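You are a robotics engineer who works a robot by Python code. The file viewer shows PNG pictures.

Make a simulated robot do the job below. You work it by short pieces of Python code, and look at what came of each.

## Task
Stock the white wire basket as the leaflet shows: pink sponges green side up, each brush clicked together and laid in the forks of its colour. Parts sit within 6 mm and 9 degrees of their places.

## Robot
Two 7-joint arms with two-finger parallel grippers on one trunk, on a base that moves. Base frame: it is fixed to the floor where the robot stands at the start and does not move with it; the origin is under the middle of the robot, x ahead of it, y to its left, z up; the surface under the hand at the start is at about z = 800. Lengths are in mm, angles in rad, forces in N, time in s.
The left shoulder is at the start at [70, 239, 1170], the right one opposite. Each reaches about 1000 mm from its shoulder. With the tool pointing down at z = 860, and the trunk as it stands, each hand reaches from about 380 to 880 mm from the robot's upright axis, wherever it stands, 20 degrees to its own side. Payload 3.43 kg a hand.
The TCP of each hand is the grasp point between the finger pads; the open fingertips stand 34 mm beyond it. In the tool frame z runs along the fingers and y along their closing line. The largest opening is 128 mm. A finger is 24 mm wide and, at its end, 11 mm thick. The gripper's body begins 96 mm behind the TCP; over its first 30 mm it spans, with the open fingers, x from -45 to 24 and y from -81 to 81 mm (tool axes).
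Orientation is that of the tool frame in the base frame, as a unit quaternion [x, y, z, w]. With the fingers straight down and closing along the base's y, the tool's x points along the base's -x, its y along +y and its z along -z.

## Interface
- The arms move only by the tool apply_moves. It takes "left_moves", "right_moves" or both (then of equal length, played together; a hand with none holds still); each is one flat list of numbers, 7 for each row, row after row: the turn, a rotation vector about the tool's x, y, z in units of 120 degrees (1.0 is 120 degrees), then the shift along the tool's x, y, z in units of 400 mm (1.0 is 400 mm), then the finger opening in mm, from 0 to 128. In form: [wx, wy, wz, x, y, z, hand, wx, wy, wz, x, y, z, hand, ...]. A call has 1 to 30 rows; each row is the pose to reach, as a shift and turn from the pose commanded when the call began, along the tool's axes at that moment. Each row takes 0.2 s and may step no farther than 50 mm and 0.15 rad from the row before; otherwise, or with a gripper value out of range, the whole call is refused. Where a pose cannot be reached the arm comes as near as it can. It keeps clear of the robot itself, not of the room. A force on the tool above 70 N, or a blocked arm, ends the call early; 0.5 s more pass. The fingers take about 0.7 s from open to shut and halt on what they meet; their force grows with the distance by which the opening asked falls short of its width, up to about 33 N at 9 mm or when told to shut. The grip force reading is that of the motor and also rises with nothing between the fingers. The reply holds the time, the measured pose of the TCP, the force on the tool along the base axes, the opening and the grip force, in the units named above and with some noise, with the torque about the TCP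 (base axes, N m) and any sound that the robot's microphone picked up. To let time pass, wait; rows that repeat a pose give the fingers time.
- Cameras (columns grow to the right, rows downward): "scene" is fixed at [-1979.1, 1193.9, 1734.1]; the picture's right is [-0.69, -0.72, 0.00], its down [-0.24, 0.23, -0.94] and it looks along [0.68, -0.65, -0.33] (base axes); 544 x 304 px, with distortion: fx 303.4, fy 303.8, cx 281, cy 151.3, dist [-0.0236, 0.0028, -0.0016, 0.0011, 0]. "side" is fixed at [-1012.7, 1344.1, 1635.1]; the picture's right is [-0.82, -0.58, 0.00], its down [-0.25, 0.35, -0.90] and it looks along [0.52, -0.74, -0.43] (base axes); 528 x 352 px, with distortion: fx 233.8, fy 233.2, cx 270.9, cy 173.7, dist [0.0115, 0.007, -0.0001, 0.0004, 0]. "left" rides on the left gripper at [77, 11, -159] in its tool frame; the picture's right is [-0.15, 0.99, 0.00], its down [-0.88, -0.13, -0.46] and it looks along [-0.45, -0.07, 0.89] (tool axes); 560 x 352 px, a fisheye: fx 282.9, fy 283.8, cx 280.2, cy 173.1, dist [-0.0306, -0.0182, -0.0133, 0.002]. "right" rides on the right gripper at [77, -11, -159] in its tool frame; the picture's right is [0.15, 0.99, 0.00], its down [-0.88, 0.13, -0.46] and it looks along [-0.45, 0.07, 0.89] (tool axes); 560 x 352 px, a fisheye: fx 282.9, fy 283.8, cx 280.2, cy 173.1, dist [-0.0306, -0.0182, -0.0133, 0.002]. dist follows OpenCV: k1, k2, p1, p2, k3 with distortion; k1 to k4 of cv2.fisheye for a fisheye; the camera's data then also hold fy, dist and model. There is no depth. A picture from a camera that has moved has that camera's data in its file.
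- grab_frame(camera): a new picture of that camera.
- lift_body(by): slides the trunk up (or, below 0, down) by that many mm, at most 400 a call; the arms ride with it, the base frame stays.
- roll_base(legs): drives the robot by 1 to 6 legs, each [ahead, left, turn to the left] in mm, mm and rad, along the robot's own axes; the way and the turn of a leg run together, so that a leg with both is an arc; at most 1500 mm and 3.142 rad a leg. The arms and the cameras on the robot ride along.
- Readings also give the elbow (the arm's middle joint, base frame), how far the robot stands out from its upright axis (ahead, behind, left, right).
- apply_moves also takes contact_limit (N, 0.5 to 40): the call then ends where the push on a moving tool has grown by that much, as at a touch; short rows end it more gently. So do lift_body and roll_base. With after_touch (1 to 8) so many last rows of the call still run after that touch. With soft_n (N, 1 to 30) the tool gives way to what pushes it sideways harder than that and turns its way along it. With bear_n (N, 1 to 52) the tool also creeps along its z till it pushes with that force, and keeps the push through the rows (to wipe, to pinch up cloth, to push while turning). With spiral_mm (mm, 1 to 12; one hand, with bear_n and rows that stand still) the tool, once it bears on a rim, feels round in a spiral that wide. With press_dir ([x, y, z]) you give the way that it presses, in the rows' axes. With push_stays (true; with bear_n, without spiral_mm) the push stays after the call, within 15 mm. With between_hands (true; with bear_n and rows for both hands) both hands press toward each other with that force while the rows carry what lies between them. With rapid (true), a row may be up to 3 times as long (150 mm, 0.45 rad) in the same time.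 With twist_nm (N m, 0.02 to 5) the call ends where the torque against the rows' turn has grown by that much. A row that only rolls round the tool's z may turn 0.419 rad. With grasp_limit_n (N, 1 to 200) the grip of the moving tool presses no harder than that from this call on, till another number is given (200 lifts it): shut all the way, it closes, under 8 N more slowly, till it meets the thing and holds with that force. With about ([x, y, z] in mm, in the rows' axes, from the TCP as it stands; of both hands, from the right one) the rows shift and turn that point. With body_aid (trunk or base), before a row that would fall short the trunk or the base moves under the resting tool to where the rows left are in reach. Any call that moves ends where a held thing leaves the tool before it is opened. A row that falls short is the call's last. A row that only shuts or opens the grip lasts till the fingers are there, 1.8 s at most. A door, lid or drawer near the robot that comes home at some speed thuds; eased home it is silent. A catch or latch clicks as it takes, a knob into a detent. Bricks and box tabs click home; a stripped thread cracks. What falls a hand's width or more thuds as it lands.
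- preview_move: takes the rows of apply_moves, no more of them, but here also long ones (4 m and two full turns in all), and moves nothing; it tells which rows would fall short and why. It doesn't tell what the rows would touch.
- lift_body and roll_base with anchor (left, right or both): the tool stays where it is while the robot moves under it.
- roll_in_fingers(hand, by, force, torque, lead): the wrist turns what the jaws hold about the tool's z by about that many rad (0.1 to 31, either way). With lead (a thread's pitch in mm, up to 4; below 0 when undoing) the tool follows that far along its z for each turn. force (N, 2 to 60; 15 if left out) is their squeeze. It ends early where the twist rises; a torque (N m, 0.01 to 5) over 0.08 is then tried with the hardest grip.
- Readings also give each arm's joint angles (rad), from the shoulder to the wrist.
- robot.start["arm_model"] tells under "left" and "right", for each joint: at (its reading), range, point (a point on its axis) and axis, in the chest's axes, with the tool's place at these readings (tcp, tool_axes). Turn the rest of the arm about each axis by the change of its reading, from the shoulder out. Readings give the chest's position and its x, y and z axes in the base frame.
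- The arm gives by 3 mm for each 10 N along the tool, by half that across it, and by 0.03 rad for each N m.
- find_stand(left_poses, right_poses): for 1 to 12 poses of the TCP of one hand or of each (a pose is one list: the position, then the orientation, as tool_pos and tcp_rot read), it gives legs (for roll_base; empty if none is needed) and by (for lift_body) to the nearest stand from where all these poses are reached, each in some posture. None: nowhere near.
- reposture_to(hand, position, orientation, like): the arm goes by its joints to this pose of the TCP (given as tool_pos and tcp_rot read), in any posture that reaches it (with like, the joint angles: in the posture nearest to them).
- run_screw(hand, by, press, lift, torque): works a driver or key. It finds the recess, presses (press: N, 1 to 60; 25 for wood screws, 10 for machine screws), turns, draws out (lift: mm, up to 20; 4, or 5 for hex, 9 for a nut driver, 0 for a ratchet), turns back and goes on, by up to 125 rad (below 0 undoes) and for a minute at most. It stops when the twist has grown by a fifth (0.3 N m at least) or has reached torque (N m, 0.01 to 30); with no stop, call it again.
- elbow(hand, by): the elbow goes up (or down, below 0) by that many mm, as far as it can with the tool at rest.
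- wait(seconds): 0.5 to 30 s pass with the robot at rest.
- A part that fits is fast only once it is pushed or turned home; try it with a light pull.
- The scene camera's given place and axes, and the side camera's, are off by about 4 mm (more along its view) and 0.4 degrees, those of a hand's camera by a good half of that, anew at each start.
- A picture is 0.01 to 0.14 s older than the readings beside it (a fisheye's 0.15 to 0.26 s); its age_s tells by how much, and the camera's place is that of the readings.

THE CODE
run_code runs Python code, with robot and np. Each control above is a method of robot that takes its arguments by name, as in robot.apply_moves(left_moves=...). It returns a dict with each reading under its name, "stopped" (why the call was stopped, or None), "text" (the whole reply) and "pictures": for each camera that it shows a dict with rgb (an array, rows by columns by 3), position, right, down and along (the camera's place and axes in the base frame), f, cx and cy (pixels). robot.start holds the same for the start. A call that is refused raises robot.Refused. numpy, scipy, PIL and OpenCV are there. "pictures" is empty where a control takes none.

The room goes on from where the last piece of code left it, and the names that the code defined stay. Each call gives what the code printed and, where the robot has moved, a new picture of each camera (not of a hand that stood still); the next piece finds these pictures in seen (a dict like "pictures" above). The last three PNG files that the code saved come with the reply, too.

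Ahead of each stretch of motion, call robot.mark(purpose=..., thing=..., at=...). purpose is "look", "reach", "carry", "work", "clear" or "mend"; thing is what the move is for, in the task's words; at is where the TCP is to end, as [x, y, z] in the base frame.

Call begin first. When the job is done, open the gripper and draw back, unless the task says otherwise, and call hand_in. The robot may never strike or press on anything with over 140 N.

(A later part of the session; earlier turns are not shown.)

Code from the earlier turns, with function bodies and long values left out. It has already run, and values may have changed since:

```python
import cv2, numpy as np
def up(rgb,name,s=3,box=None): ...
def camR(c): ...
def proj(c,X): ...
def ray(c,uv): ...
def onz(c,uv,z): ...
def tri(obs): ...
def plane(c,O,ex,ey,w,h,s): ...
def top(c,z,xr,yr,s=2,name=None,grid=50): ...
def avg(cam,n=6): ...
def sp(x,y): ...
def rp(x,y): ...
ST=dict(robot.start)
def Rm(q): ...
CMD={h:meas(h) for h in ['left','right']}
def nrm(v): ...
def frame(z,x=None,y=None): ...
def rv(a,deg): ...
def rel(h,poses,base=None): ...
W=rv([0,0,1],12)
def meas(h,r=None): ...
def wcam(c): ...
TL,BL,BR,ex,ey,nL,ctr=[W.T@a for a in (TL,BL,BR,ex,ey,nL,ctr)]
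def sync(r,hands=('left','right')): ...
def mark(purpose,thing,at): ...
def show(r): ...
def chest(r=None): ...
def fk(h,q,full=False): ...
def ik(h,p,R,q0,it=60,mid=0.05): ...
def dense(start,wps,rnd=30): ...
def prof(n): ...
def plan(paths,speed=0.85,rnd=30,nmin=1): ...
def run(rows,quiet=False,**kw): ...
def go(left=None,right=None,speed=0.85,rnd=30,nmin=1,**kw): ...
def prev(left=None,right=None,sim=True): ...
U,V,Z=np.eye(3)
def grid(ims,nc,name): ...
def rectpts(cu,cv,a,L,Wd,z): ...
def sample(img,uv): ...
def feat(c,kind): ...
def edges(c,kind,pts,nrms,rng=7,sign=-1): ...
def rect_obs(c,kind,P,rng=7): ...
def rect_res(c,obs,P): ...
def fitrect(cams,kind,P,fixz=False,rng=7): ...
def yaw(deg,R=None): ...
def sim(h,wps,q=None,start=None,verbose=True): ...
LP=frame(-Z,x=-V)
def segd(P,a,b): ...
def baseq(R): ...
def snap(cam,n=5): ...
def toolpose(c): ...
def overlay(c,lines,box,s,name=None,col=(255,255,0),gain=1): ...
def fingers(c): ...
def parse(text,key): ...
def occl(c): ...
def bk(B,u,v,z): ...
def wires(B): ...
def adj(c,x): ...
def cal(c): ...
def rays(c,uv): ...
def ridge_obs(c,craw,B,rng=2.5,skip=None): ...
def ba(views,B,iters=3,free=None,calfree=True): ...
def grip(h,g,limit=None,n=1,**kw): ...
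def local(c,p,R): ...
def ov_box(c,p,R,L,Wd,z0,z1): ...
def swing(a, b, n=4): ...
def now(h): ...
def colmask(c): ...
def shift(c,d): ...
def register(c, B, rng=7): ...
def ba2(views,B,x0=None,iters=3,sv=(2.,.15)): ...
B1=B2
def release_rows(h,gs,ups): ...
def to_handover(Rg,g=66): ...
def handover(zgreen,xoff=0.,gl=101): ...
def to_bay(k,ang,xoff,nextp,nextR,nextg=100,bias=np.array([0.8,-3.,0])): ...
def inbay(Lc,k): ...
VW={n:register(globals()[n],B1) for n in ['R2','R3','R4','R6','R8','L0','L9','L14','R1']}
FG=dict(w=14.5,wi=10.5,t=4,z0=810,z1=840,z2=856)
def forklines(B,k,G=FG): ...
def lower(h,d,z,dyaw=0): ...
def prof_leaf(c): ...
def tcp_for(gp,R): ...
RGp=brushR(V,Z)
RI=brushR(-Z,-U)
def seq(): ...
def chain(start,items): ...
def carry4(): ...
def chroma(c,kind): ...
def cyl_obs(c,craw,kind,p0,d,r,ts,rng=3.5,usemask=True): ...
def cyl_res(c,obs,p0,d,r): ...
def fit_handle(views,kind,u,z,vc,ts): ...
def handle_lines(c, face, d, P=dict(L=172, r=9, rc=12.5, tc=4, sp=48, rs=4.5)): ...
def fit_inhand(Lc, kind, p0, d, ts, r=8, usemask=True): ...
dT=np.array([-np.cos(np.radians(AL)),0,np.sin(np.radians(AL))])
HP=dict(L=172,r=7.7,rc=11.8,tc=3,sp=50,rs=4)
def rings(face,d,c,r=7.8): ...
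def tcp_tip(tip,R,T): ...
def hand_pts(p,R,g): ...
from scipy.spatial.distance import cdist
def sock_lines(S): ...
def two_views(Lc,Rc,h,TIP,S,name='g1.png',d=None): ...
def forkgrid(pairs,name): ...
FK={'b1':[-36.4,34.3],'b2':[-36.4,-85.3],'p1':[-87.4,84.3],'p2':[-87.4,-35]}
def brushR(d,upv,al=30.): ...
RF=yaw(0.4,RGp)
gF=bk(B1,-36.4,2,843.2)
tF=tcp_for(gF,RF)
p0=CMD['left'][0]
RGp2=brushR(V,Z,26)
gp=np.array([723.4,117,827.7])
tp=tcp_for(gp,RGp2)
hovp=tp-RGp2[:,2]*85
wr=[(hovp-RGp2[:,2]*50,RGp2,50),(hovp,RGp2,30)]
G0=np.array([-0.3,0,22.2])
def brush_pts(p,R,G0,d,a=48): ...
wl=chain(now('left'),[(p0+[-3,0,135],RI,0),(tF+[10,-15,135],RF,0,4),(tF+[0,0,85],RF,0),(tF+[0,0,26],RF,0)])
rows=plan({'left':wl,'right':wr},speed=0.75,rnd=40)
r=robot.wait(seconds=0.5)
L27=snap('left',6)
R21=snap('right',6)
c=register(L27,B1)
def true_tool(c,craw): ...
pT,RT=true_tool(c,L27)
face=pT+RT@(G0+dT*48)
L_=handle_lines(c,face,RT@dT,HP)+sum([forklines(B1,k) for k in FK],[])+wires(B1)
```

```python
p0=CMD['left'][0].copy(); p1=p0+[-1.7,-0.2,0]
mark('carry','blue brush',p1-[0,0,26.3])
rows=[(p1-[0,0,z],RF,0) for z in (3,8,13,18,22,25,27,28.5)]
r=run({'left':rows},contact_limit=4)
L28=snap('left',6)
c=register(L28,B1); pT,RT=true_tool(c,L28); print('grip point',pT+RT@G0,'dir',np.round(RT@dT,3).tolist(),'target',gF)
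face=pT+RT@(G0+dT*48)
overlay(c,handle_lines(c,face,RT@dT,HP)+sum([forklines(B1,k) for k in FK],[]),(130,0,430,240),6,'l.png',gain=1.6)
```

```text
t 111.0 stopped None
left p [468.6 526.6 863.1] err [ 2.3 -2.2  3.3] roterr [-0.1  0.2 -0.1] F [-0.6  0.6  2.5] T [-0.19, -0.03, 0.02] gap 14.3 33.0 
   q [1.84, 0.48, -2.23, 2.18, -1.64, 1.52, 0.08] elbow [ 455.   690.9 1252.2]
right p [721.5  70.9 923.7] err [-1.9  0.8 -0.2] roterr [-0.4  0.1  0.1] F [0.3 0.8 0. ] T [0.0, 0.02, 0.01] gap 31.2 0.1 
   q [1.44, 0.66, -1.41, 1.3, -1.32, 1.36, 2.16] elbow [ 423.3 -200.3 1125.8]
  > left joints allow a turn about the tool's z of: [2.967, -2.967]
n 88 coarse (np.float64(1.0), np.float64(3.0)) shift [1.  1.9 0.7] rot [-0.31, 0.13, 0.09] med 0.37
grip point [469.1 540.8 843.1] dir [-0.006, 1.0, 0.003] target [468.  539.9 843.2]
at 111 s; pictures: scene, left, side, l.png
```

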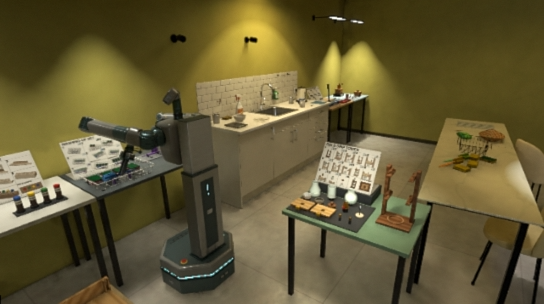

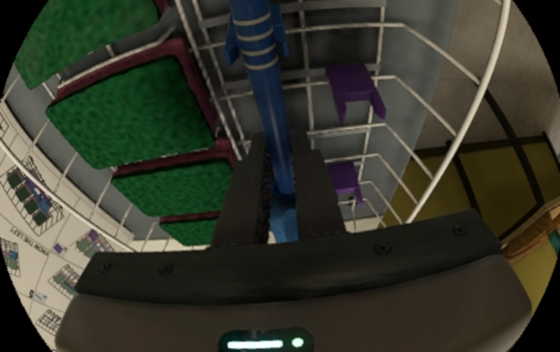

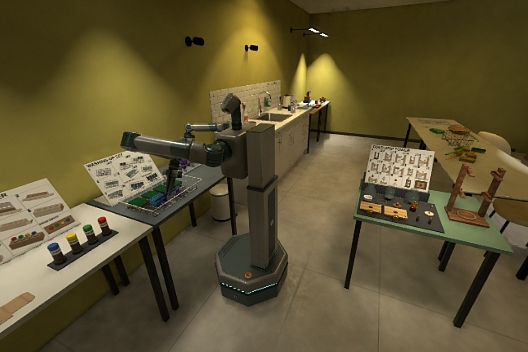

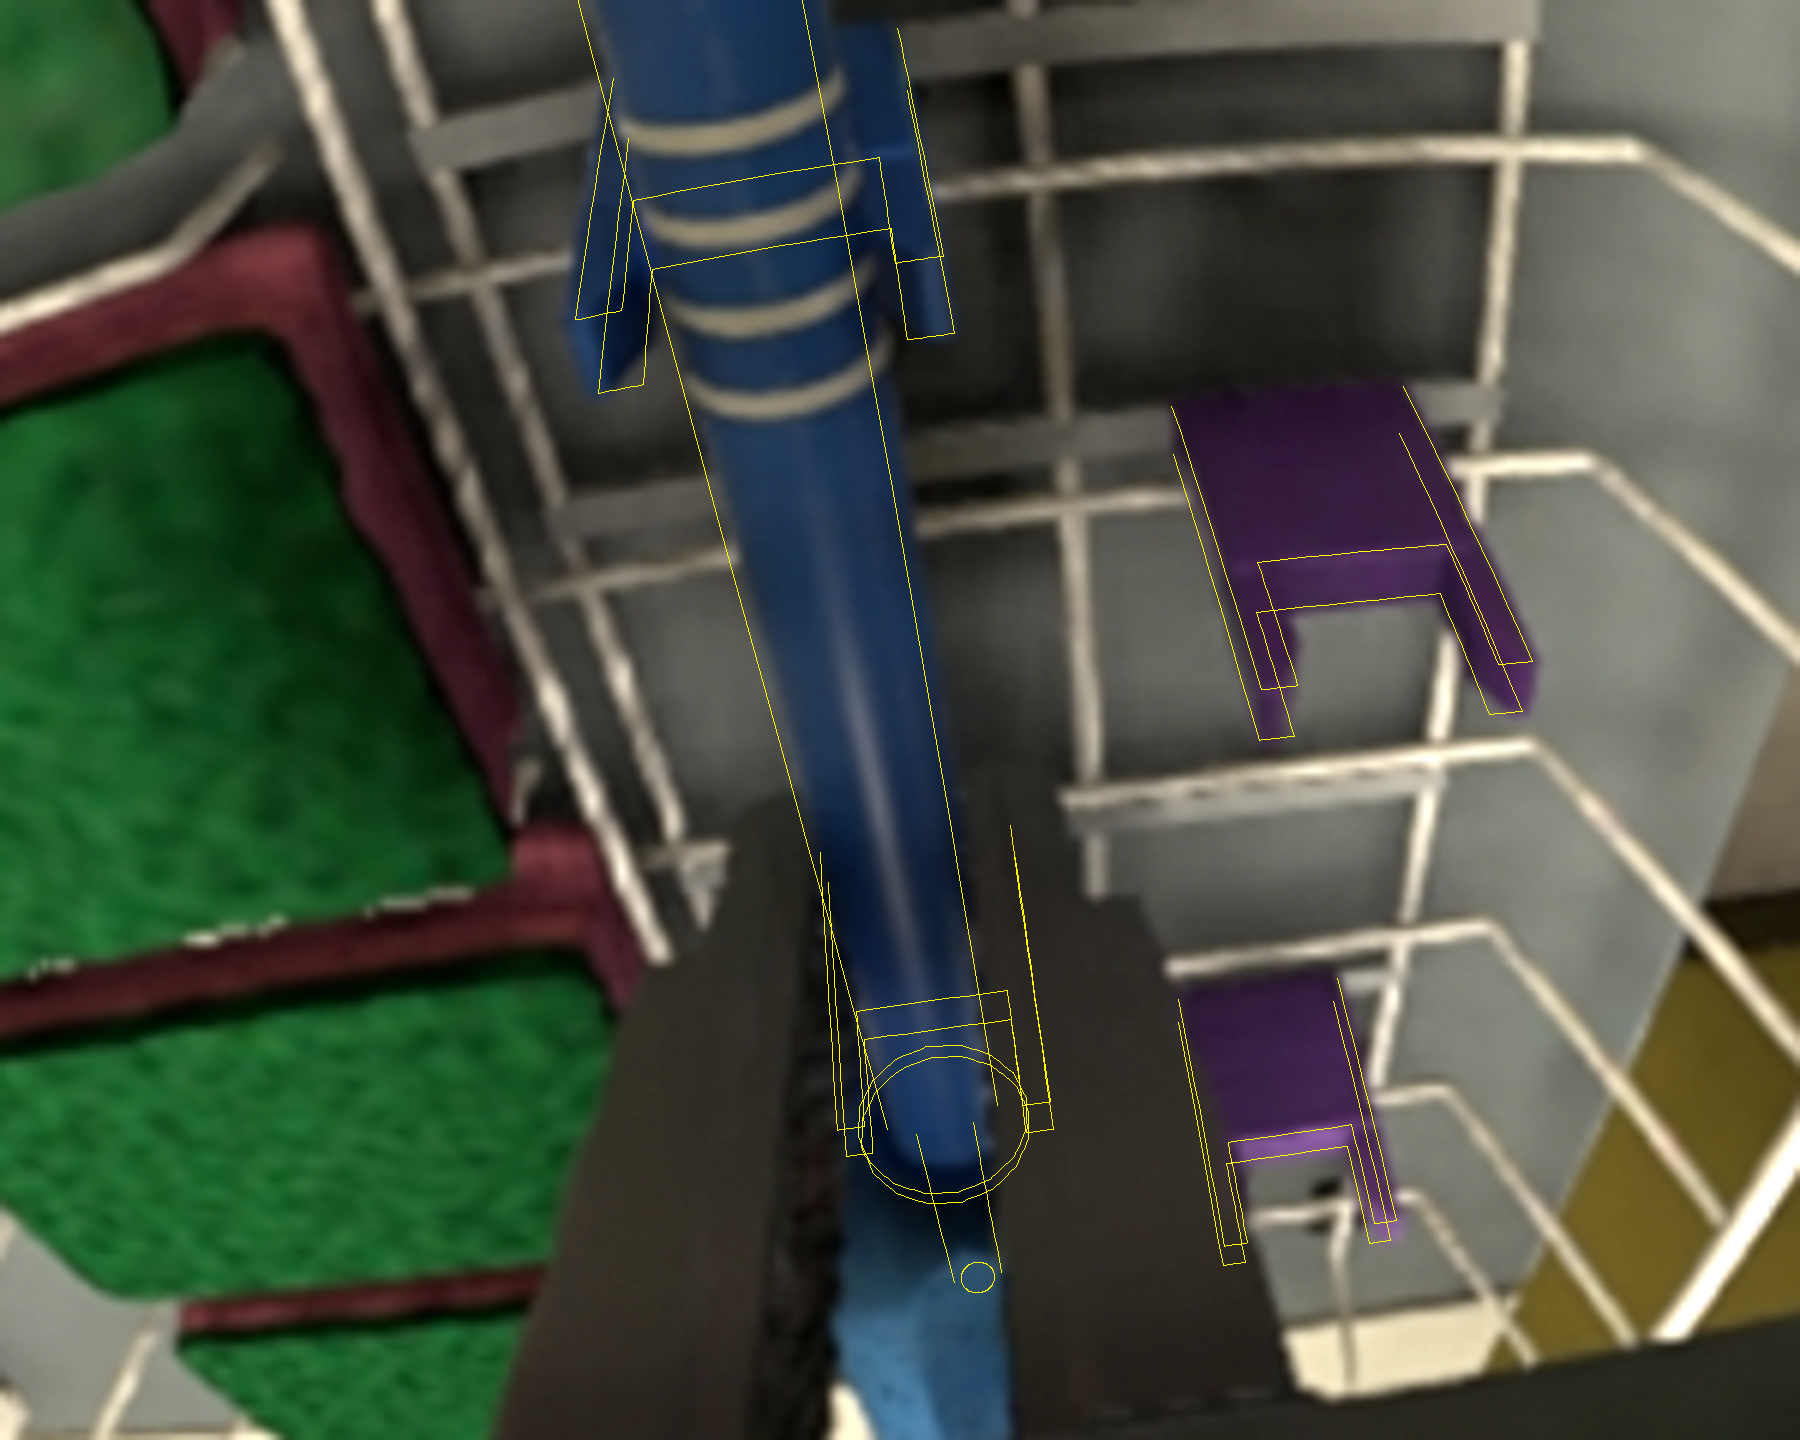

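```python
dP=np.array([-np.cos(np.radians(26)),0,np.sin(np.radians(26))])
pR,RR=meas('right'); g0=RR.T@(gp-pR); print(g0,'camera tool',toolpose(R21)[0],pR)
a=fit_inhand(R21,'purple',g0,dP,np.arange(-60,32,5),usemask=False)
cl=local(cal(R21),*toolpose(R21))
fl=[[ (toolpose(R21)[1].T@(np.array(q)-toolpose(R21)[0])) for q in l] for l in fingers(R21)]
i1=overlay(cl,handle_lines(cl,a[0]+a[1]*43,a[1],HP)+rings(a[0]+a[1]*43,a[1],cl)+fl,(160,0,360,200),6,gain=1.3)
i2=top(cal(R21),887.3,(745,815),(5,75),9,grid=10)
grid([i1,i2],2,'g1.png')
print('handle in world',pR+RR@a[0],np.round(RR@a[1],4).tolist())
```

```text
[  0.   -2.1 106.5] camera tool [721.5  70.9 924.9] [721.5  70.9 923.7]
y, yaw, r [1.51, -0.54, 7.33] 38 0.08
handle in world [721.9 117.  827.7] [0.0078, 1.0, -0.0061]
at 111 s; pictures: none, as the robot has not moved
```

View /workdir/runs/start0/g1.png

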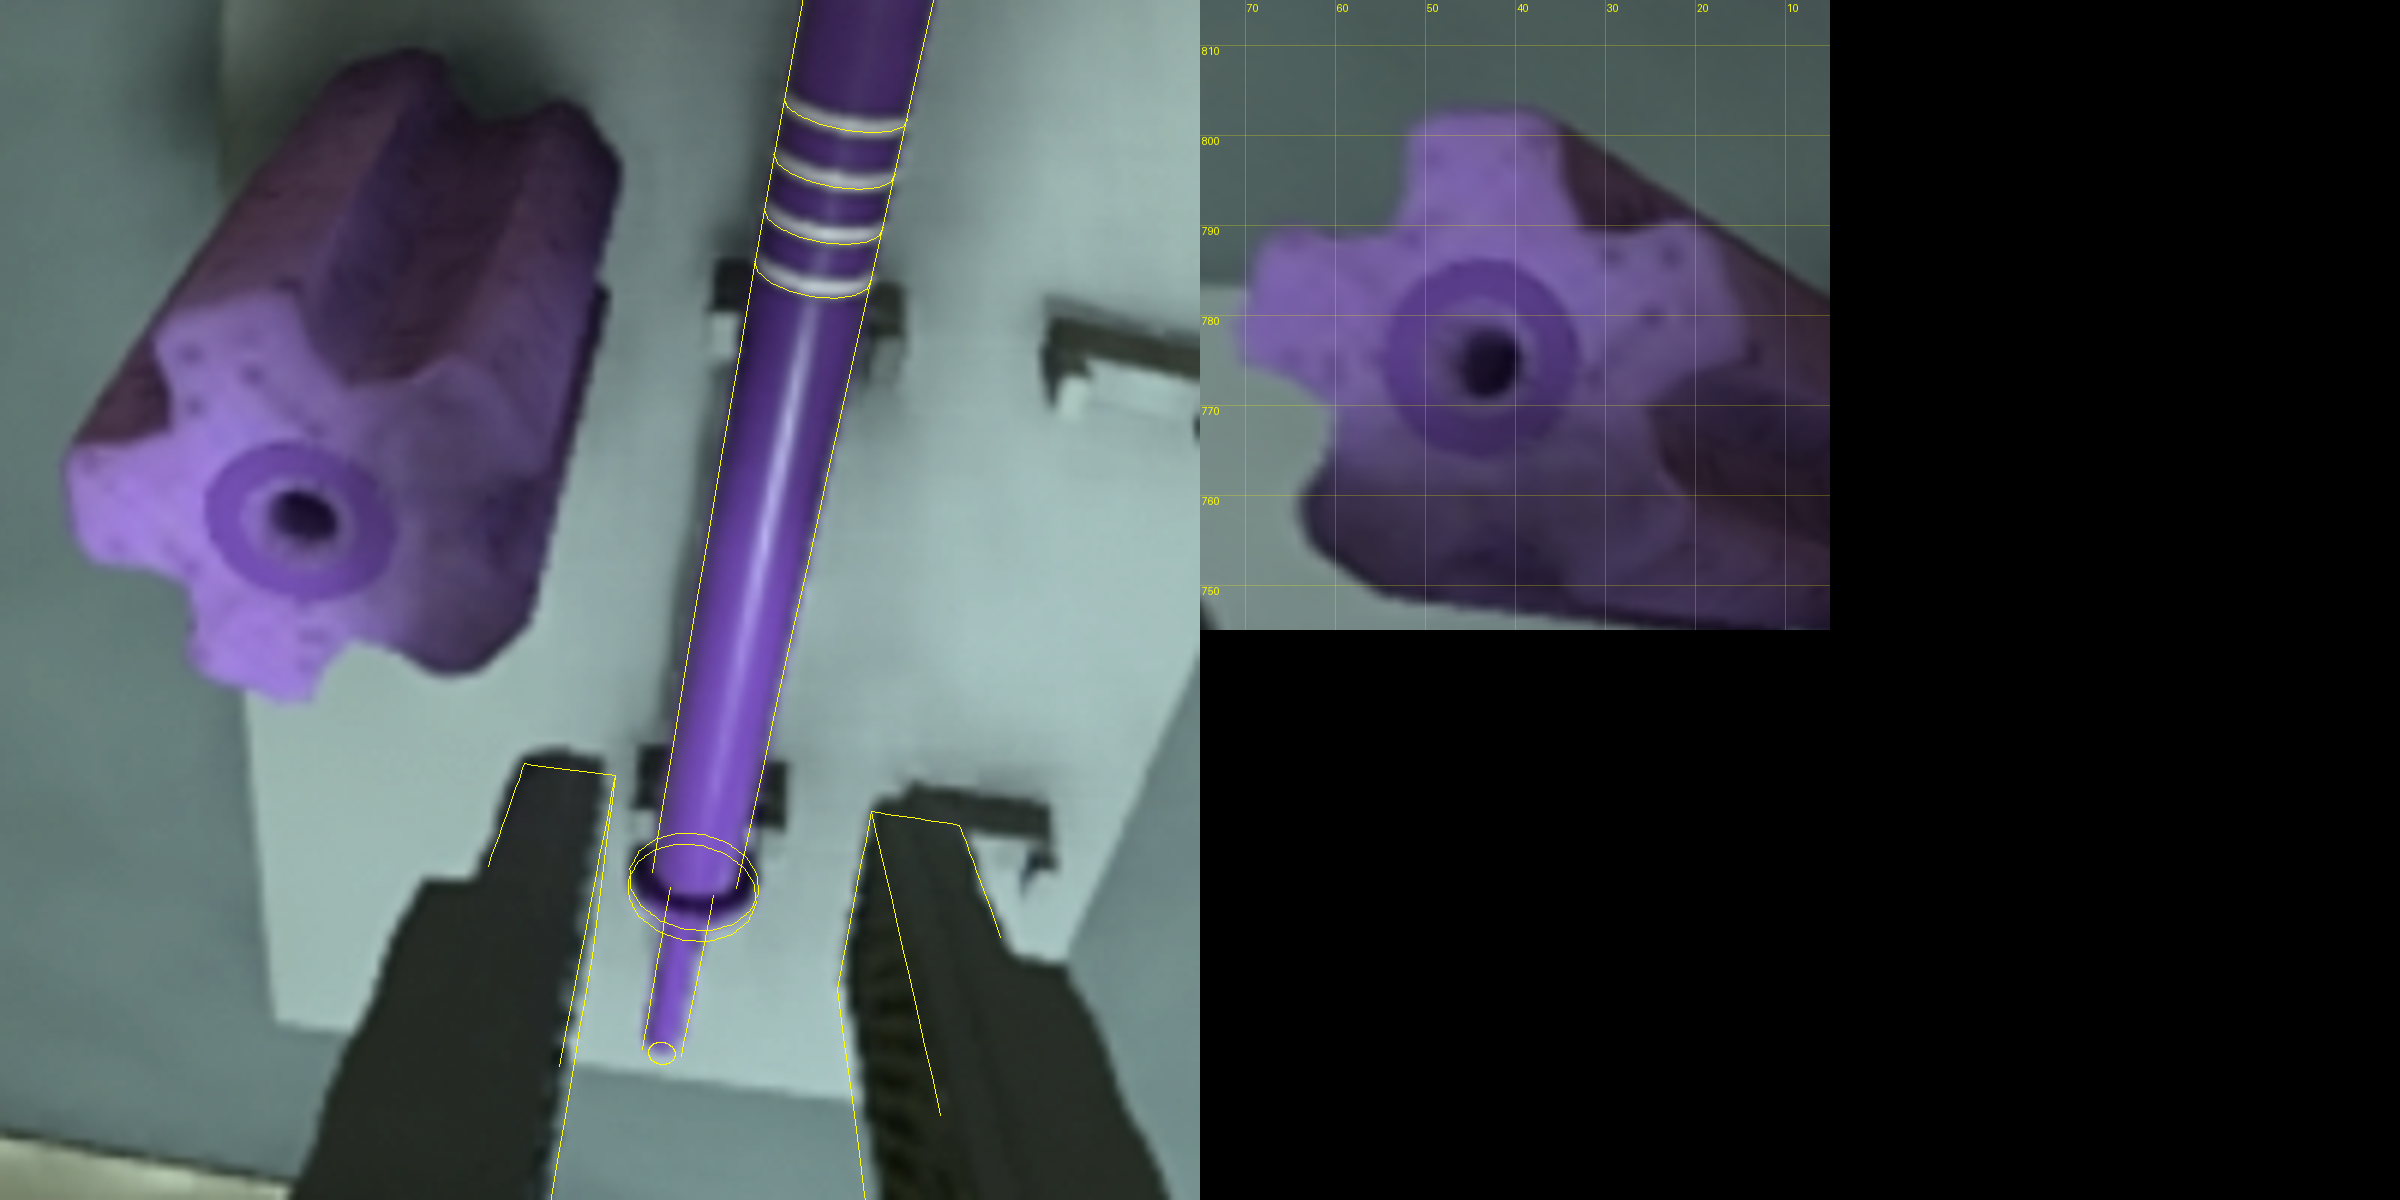

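```python
pl0,Rl0=CMD['left']; pl0=pl0+[0.8,0,1.2]
lr=[(pl0,Rl0,18),(pl0+[0,0,0.6],Rl0,28),(pl0+[0,0,1],Rl0,34)]+[(pl0+[0,0,1]-Rl0[:,2]*s,Rl0,g) for s,g in ((12,36),(36,38),(66,55),(92,75),(104,90))]
RGp3=yaw(-0.55,RGp2); gp=np.array([722.1,116,827.3]); tp=tcp_for(gp,RGp3)+[1.7,-0.6,0.3]
p0=CMD['right'][0]
rr=[(p0+(tp-p0)*s,RGp3,30) for s in prof(8)[0]]
mark('clear','blue brush',lr[-1][0])
r=run({'left':lr,'right':rr},quiet=True)
r=robot.wait(seconds=0.5); ST.update(r); show(r)
L29=snap('left',6); R22=snap('right',6)
c=register(L29,B1)
fbF=bk(B1,-36.4,50,843.2); dF=nrm(bk(B1,0,1,0)-bk(B1,0,0,0))
def rings_w(face,d,r=7.8):
    n=nrm(np.cross(d,Z)); return [[face-d*s+r*(np.cos(a)*n+np.sin(a)*Z) for a in np.linspace(0,np.pi,9)] for s in (126.8,135,143.2,151.4)]
i1=overlay(c,handle_lines(c,fbF,dF,HP)+rings_w(fbF,dF)+sum([forklines(B1,k) for k in FK],[]),(190,0,390,240),5,gain=1.5)
pR,RR=meas('right'); g0=RR.T@(gp-pR); print(g0)
a=fit_inhand(R22,'purple',[g0[0],0,g0[2]],dP,np.arange(-70,32,5),usemask=False)
cl=local(cal(R22),*toolpose(R22))
fl=[[ (toolpose(R22)[1].T@(np.array(q)-toolpose(R22)[0])) for q in l] for l in fingers(R22)]
i2=overlay(cl,handle_lines(cl,a[0]+a[1]*43,a[1],HP)+rings(a[0]+a[1]*43,a[1],cl)+fl,(190,0,370,240),5,gain=1.3)
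grid([i1,i2],2,'g2.png')
```

```text
t 113.7 stopped None
left p [469.6 476.7 953.2] err [ 2.1 -0.   1.2] roterr [0.  0.2 0. ] F [-0.4  0.6  0.4] T [-0.02, -0.01, 0.01] gap 90.0 0.0 
   q [1.97, 0.4, -2.09, 2.16, -1.41, 1.61, 0.06] elbow [ 451.2  658.8 1314.5]
right p [722.3 106.5 846.7] err [-1.4  0.8 -0.7] roterr [-0.4  0.   0.2] F [-1.6 -0.1 -1.1] T [-0.01, -0.02, 0.02] gap 31.2 0.0 
   q [1.34, 0.6, -1.44, 1.27, -1.39, 1.24, 2.16] elbow [ 432.  -174.9 1088.5]
n 112 coarse (np.float64(1.0), np.float64(3.0)) shift [ 0.2  2.  -0.4] rot [-0.18, 0.01, -0.12] med 0.28
[-0.1  0.3 21.6]
y, yaw, r [0.43, 0.21, 7.42] 42 0.08
at 114 s; pictures: scene, right, left, side, g2.png
```

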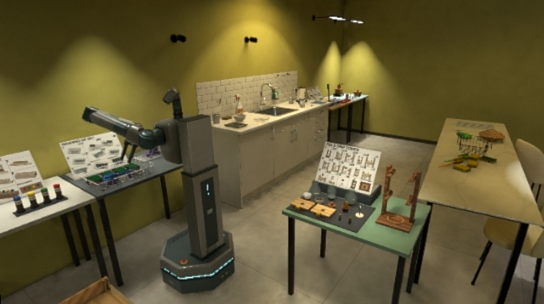

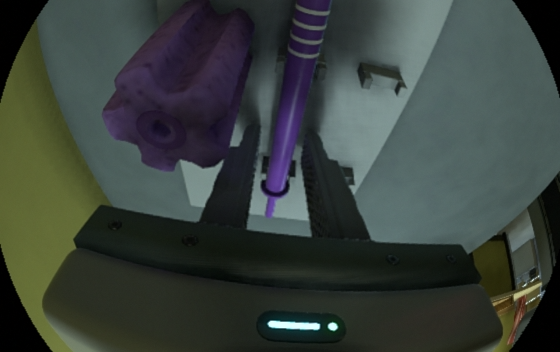

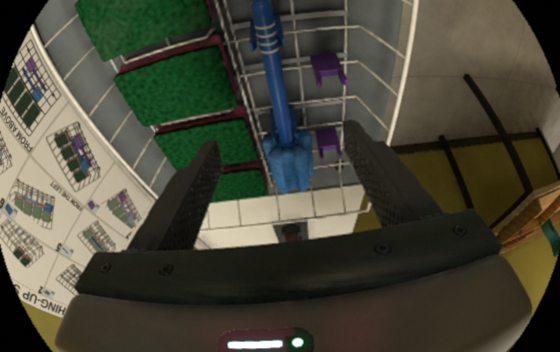

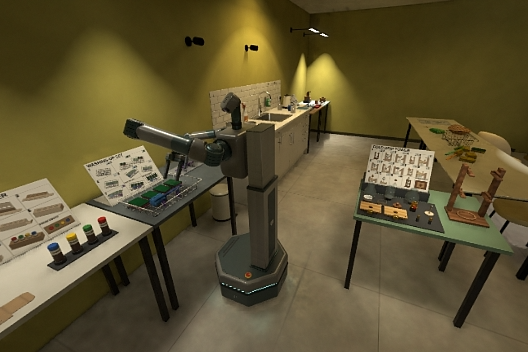

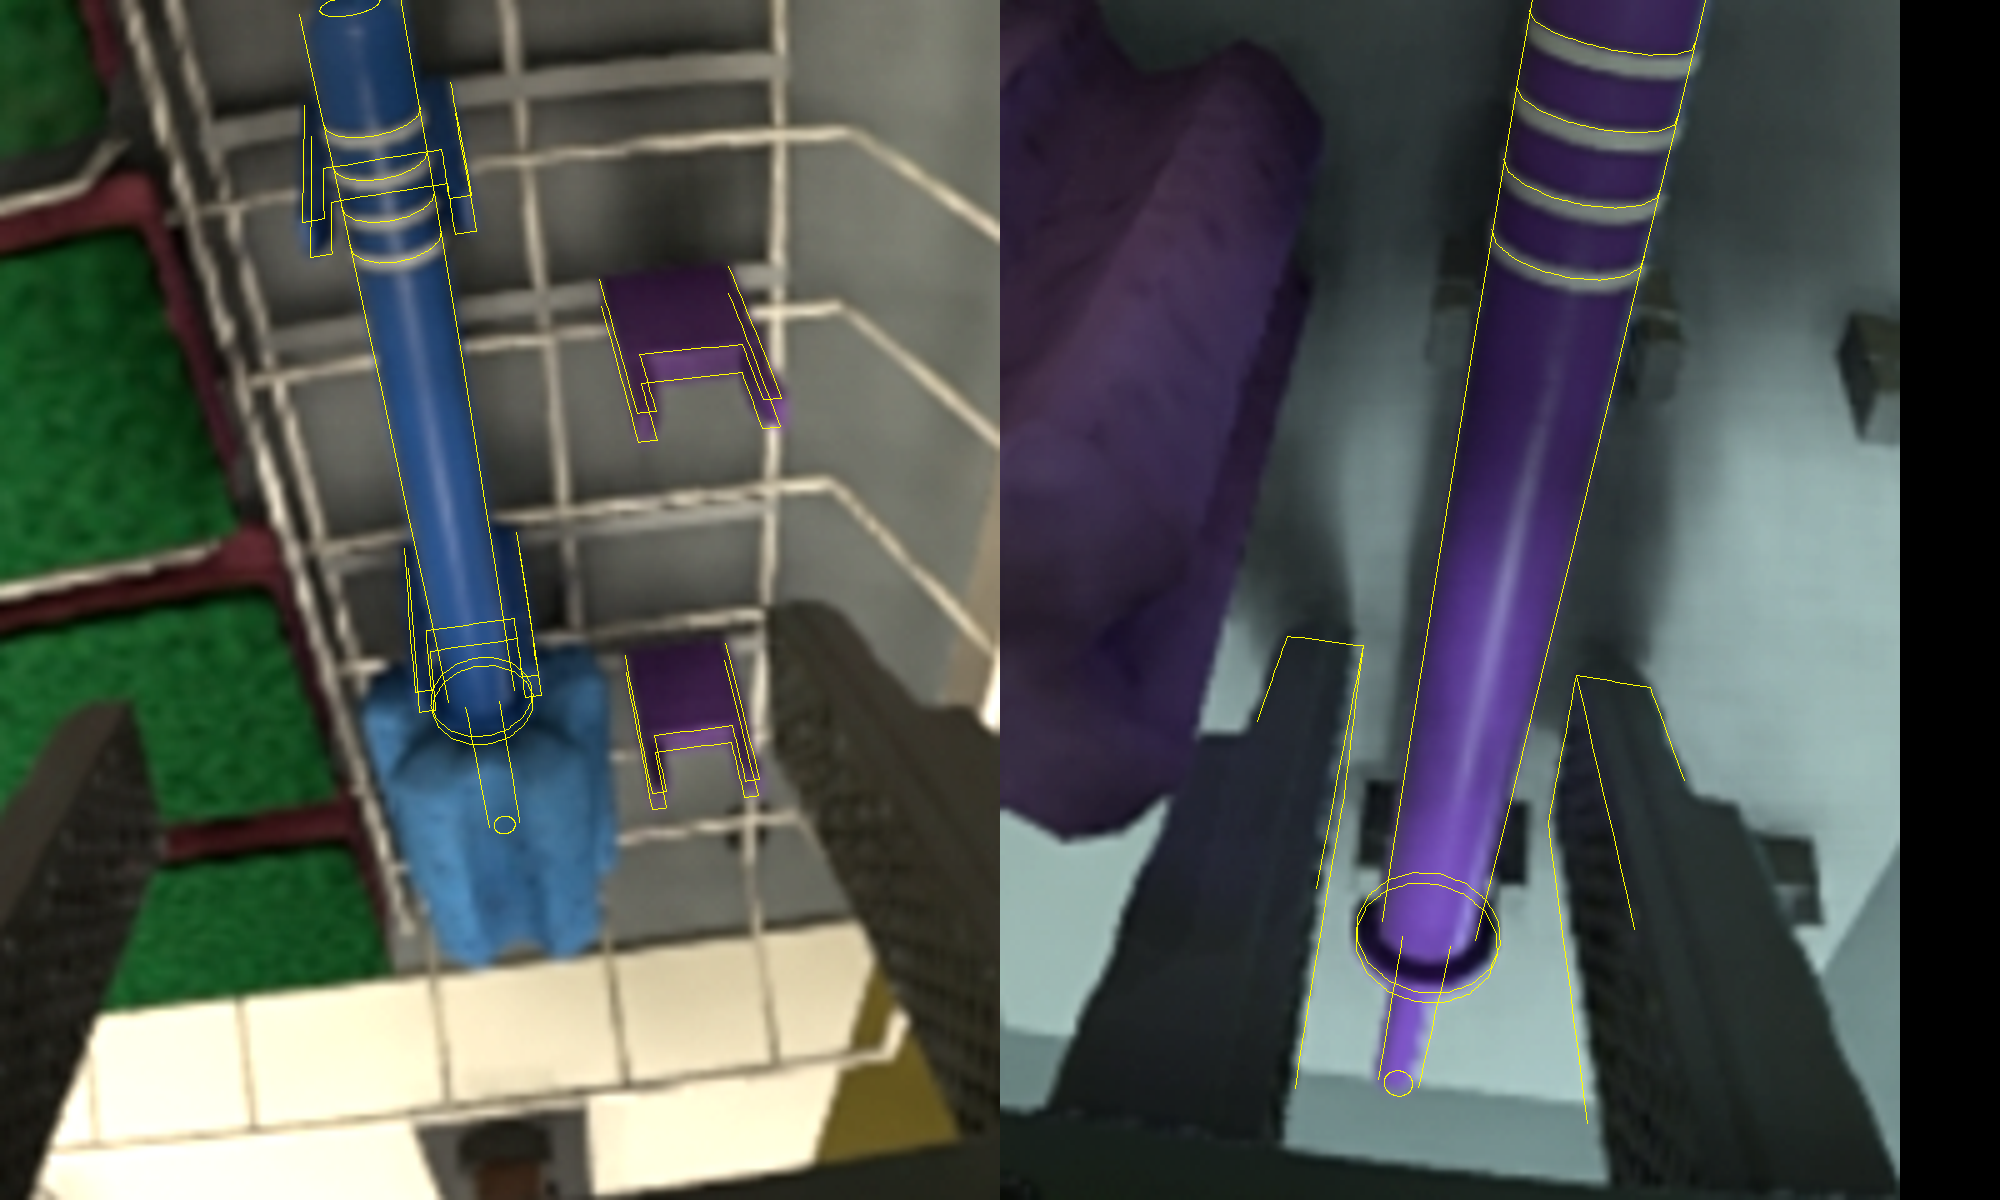

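```python
mark('reach','purple brush handle',tp)
r=run({'right':[(tp+[-0.3,0,0],RGp3,0)]},quiet=True)
r=robot.wait(seconds=0.5); ST.update(r); show(r)
R23=snap('right',6); pR,RR=meas('right'); pick_p=(pR,RR)
print(RR.T@(gp-pR))
cl=local(cal(R23),*toolpose(R23))
G0p=np.array([0.,0.3,23.3])
overlay(cl,handle_lines(cl,G0p+dP*43.5,dP,HP)+rings(G0p+dP*43.5,dP,cl),(200,0,380,240),6,'r.png',gain=1.5)
TIPp=G0p+dP*93.5
RI2=brushR(-Z,-U,26); SPp=np.array([776.3,43,887.3])
pI=tcp_tip(SPp+[0,0,10],RI2,TIPp); print(pI)
p0=CMD['right'][0]
wr=chain(now('right'),[(p0+[-3,0,100],RGp3,0),(pI+[-10,3,38],RI2,0,4),(pI,RI2,0)])
wl=chain(now('left'),[([470,690,1060],LP,128,2)])
sim('right',wr+[(pI-[0,0,68],RI2,0)]); sim('left',wl); prev(left=wl,right=wr,sim=False)
rows=plan({'left':wl,'right':wr},speed=0.8)
for b in rows['right']:
    H=np.array([b[0]+b[1]@(TIPp-dP*s) for s in range(0,223,6)]); Hh=np.vstack([H,hand_pts(*b)])
    dd=np.hypot(np.maximum(np.linalg.norm(Hh[:,:2]-SPp[:2],axis=1)-28,0),np.maximum(Hh[:,2]-887.3,0))
    print(H[0].round(),int(dd.min()),end=' | ')
```

```text
t 114.9 stopped None
left p [469.5 476.7 953.1] err [ 2.  -0.   1.1] roterr [0.  0.2 0. ] F [-0.6 -0.2 -0.1] T [-0.03, 0.03, -0.01] gap 90.0 0.0 
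   q [1.97, 0.4, -2.09, 2.16, -1.41, 1.61, 0.06] elbow [ 451.2  658.8 1314.5]
right p [722.3 105.4 847.6] err [-1.1 -0.3  0.2] roterr [-0.3  0.3  0.2] F [-2.  -0.8 -1.3] T [-0.01, 0.03, -0.04] gap 14.6 32.9 
   q [1.34, 0.6, -1.44, 1.27, -1.39, 1.24, 2.16] elbow [ 432.  -174.9 1088.5]
[-0.7  0.2 22.9]
[ 755.4   43.3 1001. ]
right [720.4 105.8 947.4] [1.48, 0.61, -1.43, 1.31, -1.32, 1.35, 2.24] err 0.0 margin 0.66 maxstep 0.05 elbow [ 438.2 -184.4 1140.2]
right [726.6  90.9 970.3] [1.51, 0.73, -1.45, 1.58, -1.58, 1.17, 2.02] err 0.0 margin 0.70 maxstep 0.07 elbow [ 412.1 -224.3 1153.9]
right [732.9  76.  993.2] [1.55, 0.8, -1.51, 1.79, -1.93, 1.07, 1.85] err 0.0 margin 0.73 maxstep 0.09 elbow [ 392.8 -248.2 1165.4]
right [ 739.1   61.2 1016.1] [1.58, 0.83, -1.59, 1.94, -2.34, 1.09, 1.7] err 0.0 margin 0.53 maxstep 0.10 elbow [ 383.6 -258.4 1173.3]
right [ 745.4   46.3 1039. ] [1.61, 0.82, -1.71, 2.04, -2.72, 1.2, 1.51] err 0.0 margin 0.14 maxstep 0.10 elbow [ 385.8 -255.9 1178.4]
right [ 755.4   43.3 1001. ] [1.54, 0.81, -1.72, 1.99, -2.8, 1.16, 1.53] err 0.0 margin 0.06 maxstep 0.08 elbow [ 388.3 -252.9 1155.6]
right [755.4  43.3 933. ] [1.42, 0.79, -1.74, 1.95, -2.84, 1.13, 1.6] err 28.2 margin 0.02 maxstep 0.06 elbow [ 388.9 -247.1 1115.5]
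left [ 468.8  583.4 1006. ] [2.08, 0.88, -2.03, 2.24, -1.43, 1.59, -0.3] err 0.0 margin 0.27 maxstep 0.16 elbow [ 338.2  825.7 1305.3]
left [ 470.  690. 1060.] [2.16, 1.25, -1.93, 2.08, -1.31, 1.66, -0.76] err 0.0 margin 0.31 maxstep 0.16 elbow [ 217.1  911.  1256.7]
22 rows: every row is in reach
[724. 209. 846.] 23 | [722. 209. 885.] 27 | [720. 208. 923.] 45 | [717. 204. 929.] 51 | [714. 200. 930.] 56 | [712. 195. 931.] 57 | [710. 190. 932.] 58 | [709. 184. 931.] 58 | [709. 177. 929.] 60 | [709. 170. 928.] 64 | [711. 162. 926.] 69 | [713. 154. 925.] 75 | [716. 145. 922.] 78 | [720. 135. 921.] 79 | [725. 124. 920.] 73 | [730. 113. 920.] 64 | [736. 102. 920.] 54 | [742.  89. 922.] 45 | [749.  76. 924.] 39 | [756.  63. 928.] 40 | [765.  50. 930.] 42 | [773.  44. 909.] 21 | [776.  43. 897.] 10 |
at 115 s; pictures: scene, right, side, r.png
```

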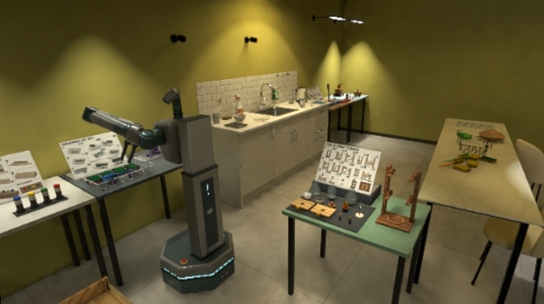

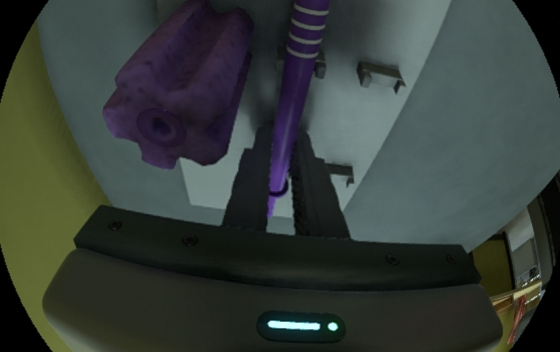

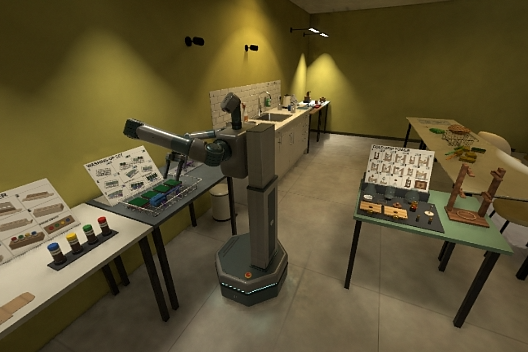

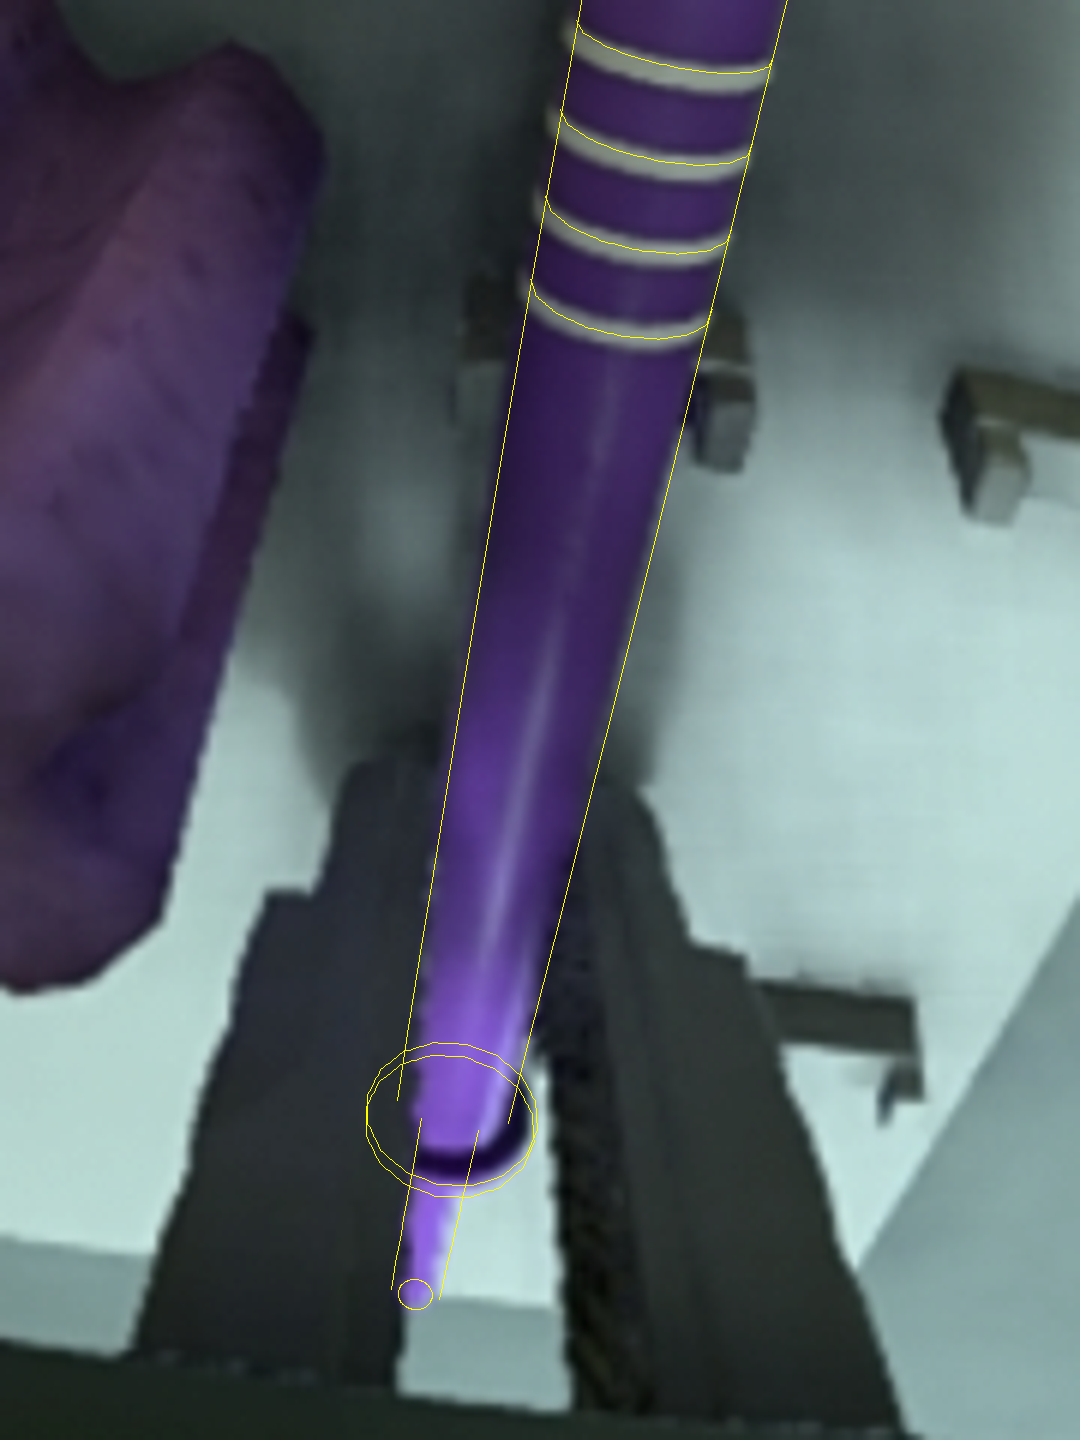

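```python
prev(right=wr+[(pI-[0,0,70],RI2,0)],sim=False)
for q0 in ([1.42,0.79,-1.74,1.95,-2.84,1.13,1.6],[1.2,0.8,-1.45,1.95,-2.7,1.13,1.4],[1.0,0.76,-1.2,1.95,-2.5,1.13,1.25]):
    q,e,er,el=ik('right',pI-[0,0,68],RI2,q0,30,mid=0); print(np.round(q,2).tolist(),round(e,1),el)
```

```text
23 rows: right hand would fall short: row 22, 23 (row 22: joint 5 at its end (1 is at the shoulder); short by 24.0 mm and 0.0 rad; another posture of the arm reaches the last pose; with body_aid the robot looks for a place from which the rows are in reach)
[1.43, 0.79, -1.76, 1.95, -2.84, 1.13, 1.62] 22.2 [ 390.1 -246.6 1119.7]
[1.25, 0.8, -1.51, 1.95, -2.84, 1.16, 1.45] 23.3 [ 376.3 -248.8 1071.5]
[1.11, 0.78, -1.32, 1.95, -2.84, 1.18, 1.32] 25.1 [ 365.3 -244.4 1033.3]
at 115 s; pictures: scene, side
```

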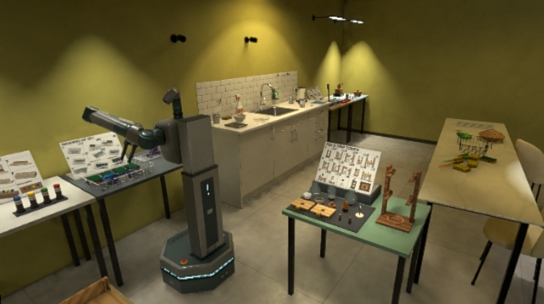

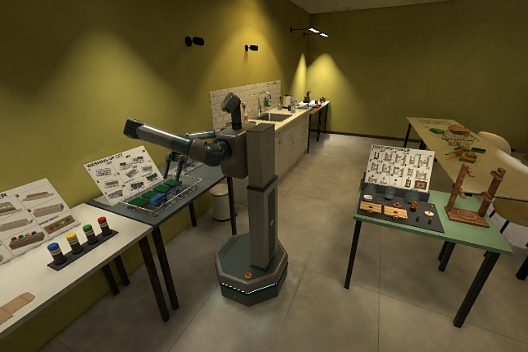

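```python
RI3=rv(Z,72)@RI2
pI=tcp_tip(SPp+[0,0,10],RI3,TIPp); print(pI)
p0=CMD['right'][0]
wr=chain(now('right'),[(p0+[-3,0,110],RGp3,0),(pI+[-5,-3,38],RI3,0,6),(pI,RI3,0)])
q=sim('right',wr+[(pI-[0,0,70],RI3,0)]); prev(right=wr+[(pI-[0,0,70],RI3,0)],sim=False)
rows=plan({'left':wl,'right':wr},speed=0.85); print(len(rows['right']))
for b in rows['right']:
    H=np.array([b[0]+b[1]@(TIPp-dP*s) for s in range(0,223,6)]); Hh=np.vstack([H,hand_pts(*b)])
    dd=np.hypot(np.maximum(np.linalg.norm(Hh[:,:2]-SPp[:2],axis=1)-28,0),np.maximum(Hh[:,2]-887.3,0))
    print(H[0].round(),int(dd.min()),int(Hh[:,0].max()),end=' | ')
RF2=yaw(0.4,brushR(-V,Z,26)); gF2=bk(B1,-87.4,-50+43.5,843.2); tF2=gF2-RF2@G0p
print()
s1=chain((pI-[0,0,60],RI3,0),[(pI+[0,0,45],RI3,0),(tF2+[10,-240,130],RF2,0,4)])
q=sim('right',s1,q=q,start=(pI-[0,0,70],RI3,0))
cp=list(ST['chest position']); ST['chest position']=list(np.array(cp)+W@[0,240,0])
sim('right',[(tF2+[0,0,26],RF2,0),(tF2,RF2,0),(tF2-RF2[:,2]*130,RF2,0)],q=q,start=(tF2+[10,0,130],RF2,0)); ST['chest position']=cp
```

```text
[ 769.5   23.2 1001. ]
right [720.4 105.8 957.4] [1.49, 0.61, -1.42, 1.31, -1.31, 1.36, 2.24] err 0.0 margin 0.64 maxstep 0.05 elbow [ 438.6 -184.5 1145.4]
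right [727.8  91.5 971. ] [1.45, 0.67, -1.35, 1.31, -1.28, 1.32, 1.71] err 0.0 margin 0.66 maxstep 0.14 elbow [ 425.3 -203.9 1135.5]
right [735.1  77.2 984.6] [1.4, 0.71, -1.27, 1.31, -1.25, 1.28, 1.16] err 0.0 margin 0.71 maxstep 0.14 elbow [ 412.6 -219.6 1123.1]
right [742.5  63.  998.2] [1.35, 0.74, -1.17, 1.3, -1.21, 1.25, 0.62] err 0.0 margin 0.74 maxstep 0.14 elbow [ 401.1 -231.5 1109.2]
right [ 749.8   48.7 1011.8] [1.29, 0.76, -1.07, 1.28, -1.17, 1.22, 0.07] err 0.0 margin 0.77 maxstep 0.14 elbow [ 391.  -239.6 1094. ]
right [ 757.2   34.4 1025.4] [1.23, 0.77, -0.96, 1.26, -1.12, 1.21, -0.47] err 0.0 margin 0.80 maxstep 0.14 elbow [ 382.8 -244.  1078. ]
right [ 764.5   20.2 1039. ] [1.16, 0.77, -0.85, 1.23, -1.09, 1.2, -1.02] err 0.0 margin 0.81 maxstep 0.14 elbow [ 376.8 -244.5 1061.3]
right [ 769.5   23.2 1001. ] [1.11, 0.75, -0.85, 1.19, -1.09, 1.18, -1.08] err 0.0 margin 0.83 maxstep 0.06 elbow [ 376.5 -237.5 1044.3]
right [769.5  23.2 931. ] [1.02, 0.72, -0.85, 1.13, -1.08, 1.14, -1.2] err 0.0 margin 0.85 maxstep 0.06 elbow [ 370.2 -228.  1012.9]
30 rows: every row is in reach
28
[724. 209. 848.] 24 803 | [722. 209. 890.] 27 802 | [720. 209. 932.] 51 801 | [712. 205. 943.] 54 803 | [705. 200. 948.] 55 805 | [697. 194. 952.] 58 805 | [690. 188. 955.] 62 804 | [685. 180. 956.] 64 802 | [679. 172. 957.] 64 809 | [675. 164. 958.] 65 819 | [672. 155. 957.] 67 829 | [670. 146. 955.] 70 837 | [669. 137. 953.] 73 844 | [669. 127. 951.] 77 849 | [670. 118. 947.] 82 851 | [674. 109. 944.] 85 852 | [678. 100. 941.] 87 852 | [684.  92. 938.] 86 849 | [690.  84. 935.] 80 845 | [699.  76. 932.] 71 838 | [708.  69. 930.] 61 831 | [718.  63. 929.] 53 822 | [729.  57. 928.] 46 812 | [741.  51. 929.] 42 815 | [754.  46. 931.] 43 817 | [766.  42. 932.] 44 818 | [775.  42. 910.]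 22 821 | [776.  43. 897.] 10 823 | 
right [ 769.5   23.2 1046. ] [1.19, 0.76, -0.86, 1.21, -1.08, 1.2, -1.02] err 0.0 margin 0.80 maxstep 0.07 elbow [ 382.  -241.  1067.1]
right [ 683.8   92.7 1033. ] [1.33, 0.83, -1.1, 1.69, -1.43, 1.19, -0.55] err 0.0 margin 0.81 maxstep 0.19 elbow [ 374.9 -261.1 1110.7]
right [ 598.1  162.3 1020.1] [1.52, 0.68, -1.31, 1.95, -1.62, 1.46, -0.15] err 0.0 margin 0.55 maxstep 0.15 elbow [ 423.4 -209.2 1161.8]
right [ 512.4  231.8 1007.1] [1.71, 0.37, -1.53, 2.01, -1.53, 1.68, 0.14] err 0.0 margin 0.32 maxstep 0.12 elbow [ 478.7  -87.3 1227. ]
right [426.7 301.3 994.1] [1.85, -0.03, -1.75, 1.87, -1.24, 1.76, 0.26] err 0.0 margin 0.24 maxstep 0.13 elbow [ 483.9   80.3 1281.7]
right [416.7 541.3 890.1] [1.74, -0.08, -1.93, 1.88, -1.37, 1.6, 0.31] err 0.0 margin 0.31 maxstep 0.07 elbow [ 491.2  341.9 1232.5]
right [416.7 541.3 864.1] [1.7, -0.1, -1.97, 1.86, -1.41, 1.57, 0.32] err 0.0 margin 0.31 maxstep 0.04 elbow [ 492.6  346.1 1215.2]
right [416.3 598.3 981. ] [1.89, -0.18, -1.81, 1.74, -1.18, 1.68, 0.24] err 0.0 margin 0.22 maxstep 0.08 elbow [ 468.1  383.8 1295.6]
at 115 s; pictures: scene, side
```

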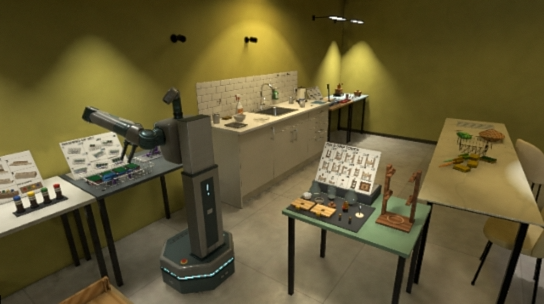

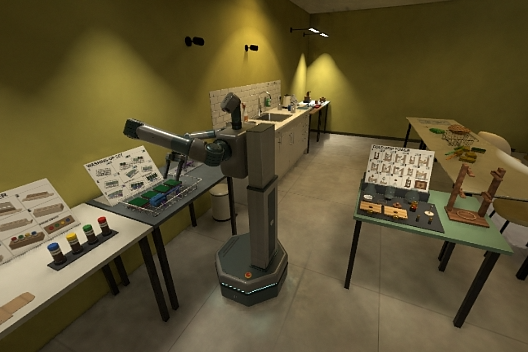

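```python
mark('carry','purple brush handle',pI)
r=run(rows,quiet=True)
r=robot.wait(seconds=0.5); ST.update(r); show(r)
R24=snap('right',8)
def own_view(Rc,h,TIP,d,S,name):
    p,R=meas(h); cl=local(cal(Rc),*toolpose(Rc)); Sl=R.T@(S-p)
    L_=handle_lines(cl,TIP-d*50,d,HP)+[[R.T@(q-p) for q in l] for l in sock_lines(S)]
    uv=proj(cl,TIP); x,y=int(uv[0]),int(uv[1]); box=(x-30,y-45,x+40,y+25)
    a=overlay(cl,L_,box,13,gain=1.3); b=overlay(cl,[],box,13,gain=1.3); grid([a,b],2,name); print('box',box,'tip by reading',p+R@TIP)
own_view(R24,'right',TIPp,dP,SPp,'g1.png')
```

```text
t 121.5 stopped None
left p [ 471.6  689.4 1061.1] err [ 1.6 -0.6  1.1] roterr [ 0.3  0.1 -0.1] F [0.1 0.3 0.1] T [-0.02, 0.01, 0.02] gap 127.0 0.0 
   q [2.21, 1.23, -1.98, 2.08, -1.3, 1.65, -0.75] elbow [ 217.1  912.1 1263.5]
right p [ 768.5   25.3 1000.5] err [-1.   2.1 -0.5] roterr [-0.2 -0.1 -0.1] F [-0.4 -0.1 -0.5] T [0.0, -0.03, -0.01] gap 14.6 33.3 
   q [1.08, 0.74, -0.77, 1.21, -1.14, 1.21, -1.06] elbow [ 374.  -231.2 1037. ]
box (238, 170, 308, 240) tip by reading [775.5  44.8 896.7]
at 121 s; pictures: scene, right, left, side, g1.png
```

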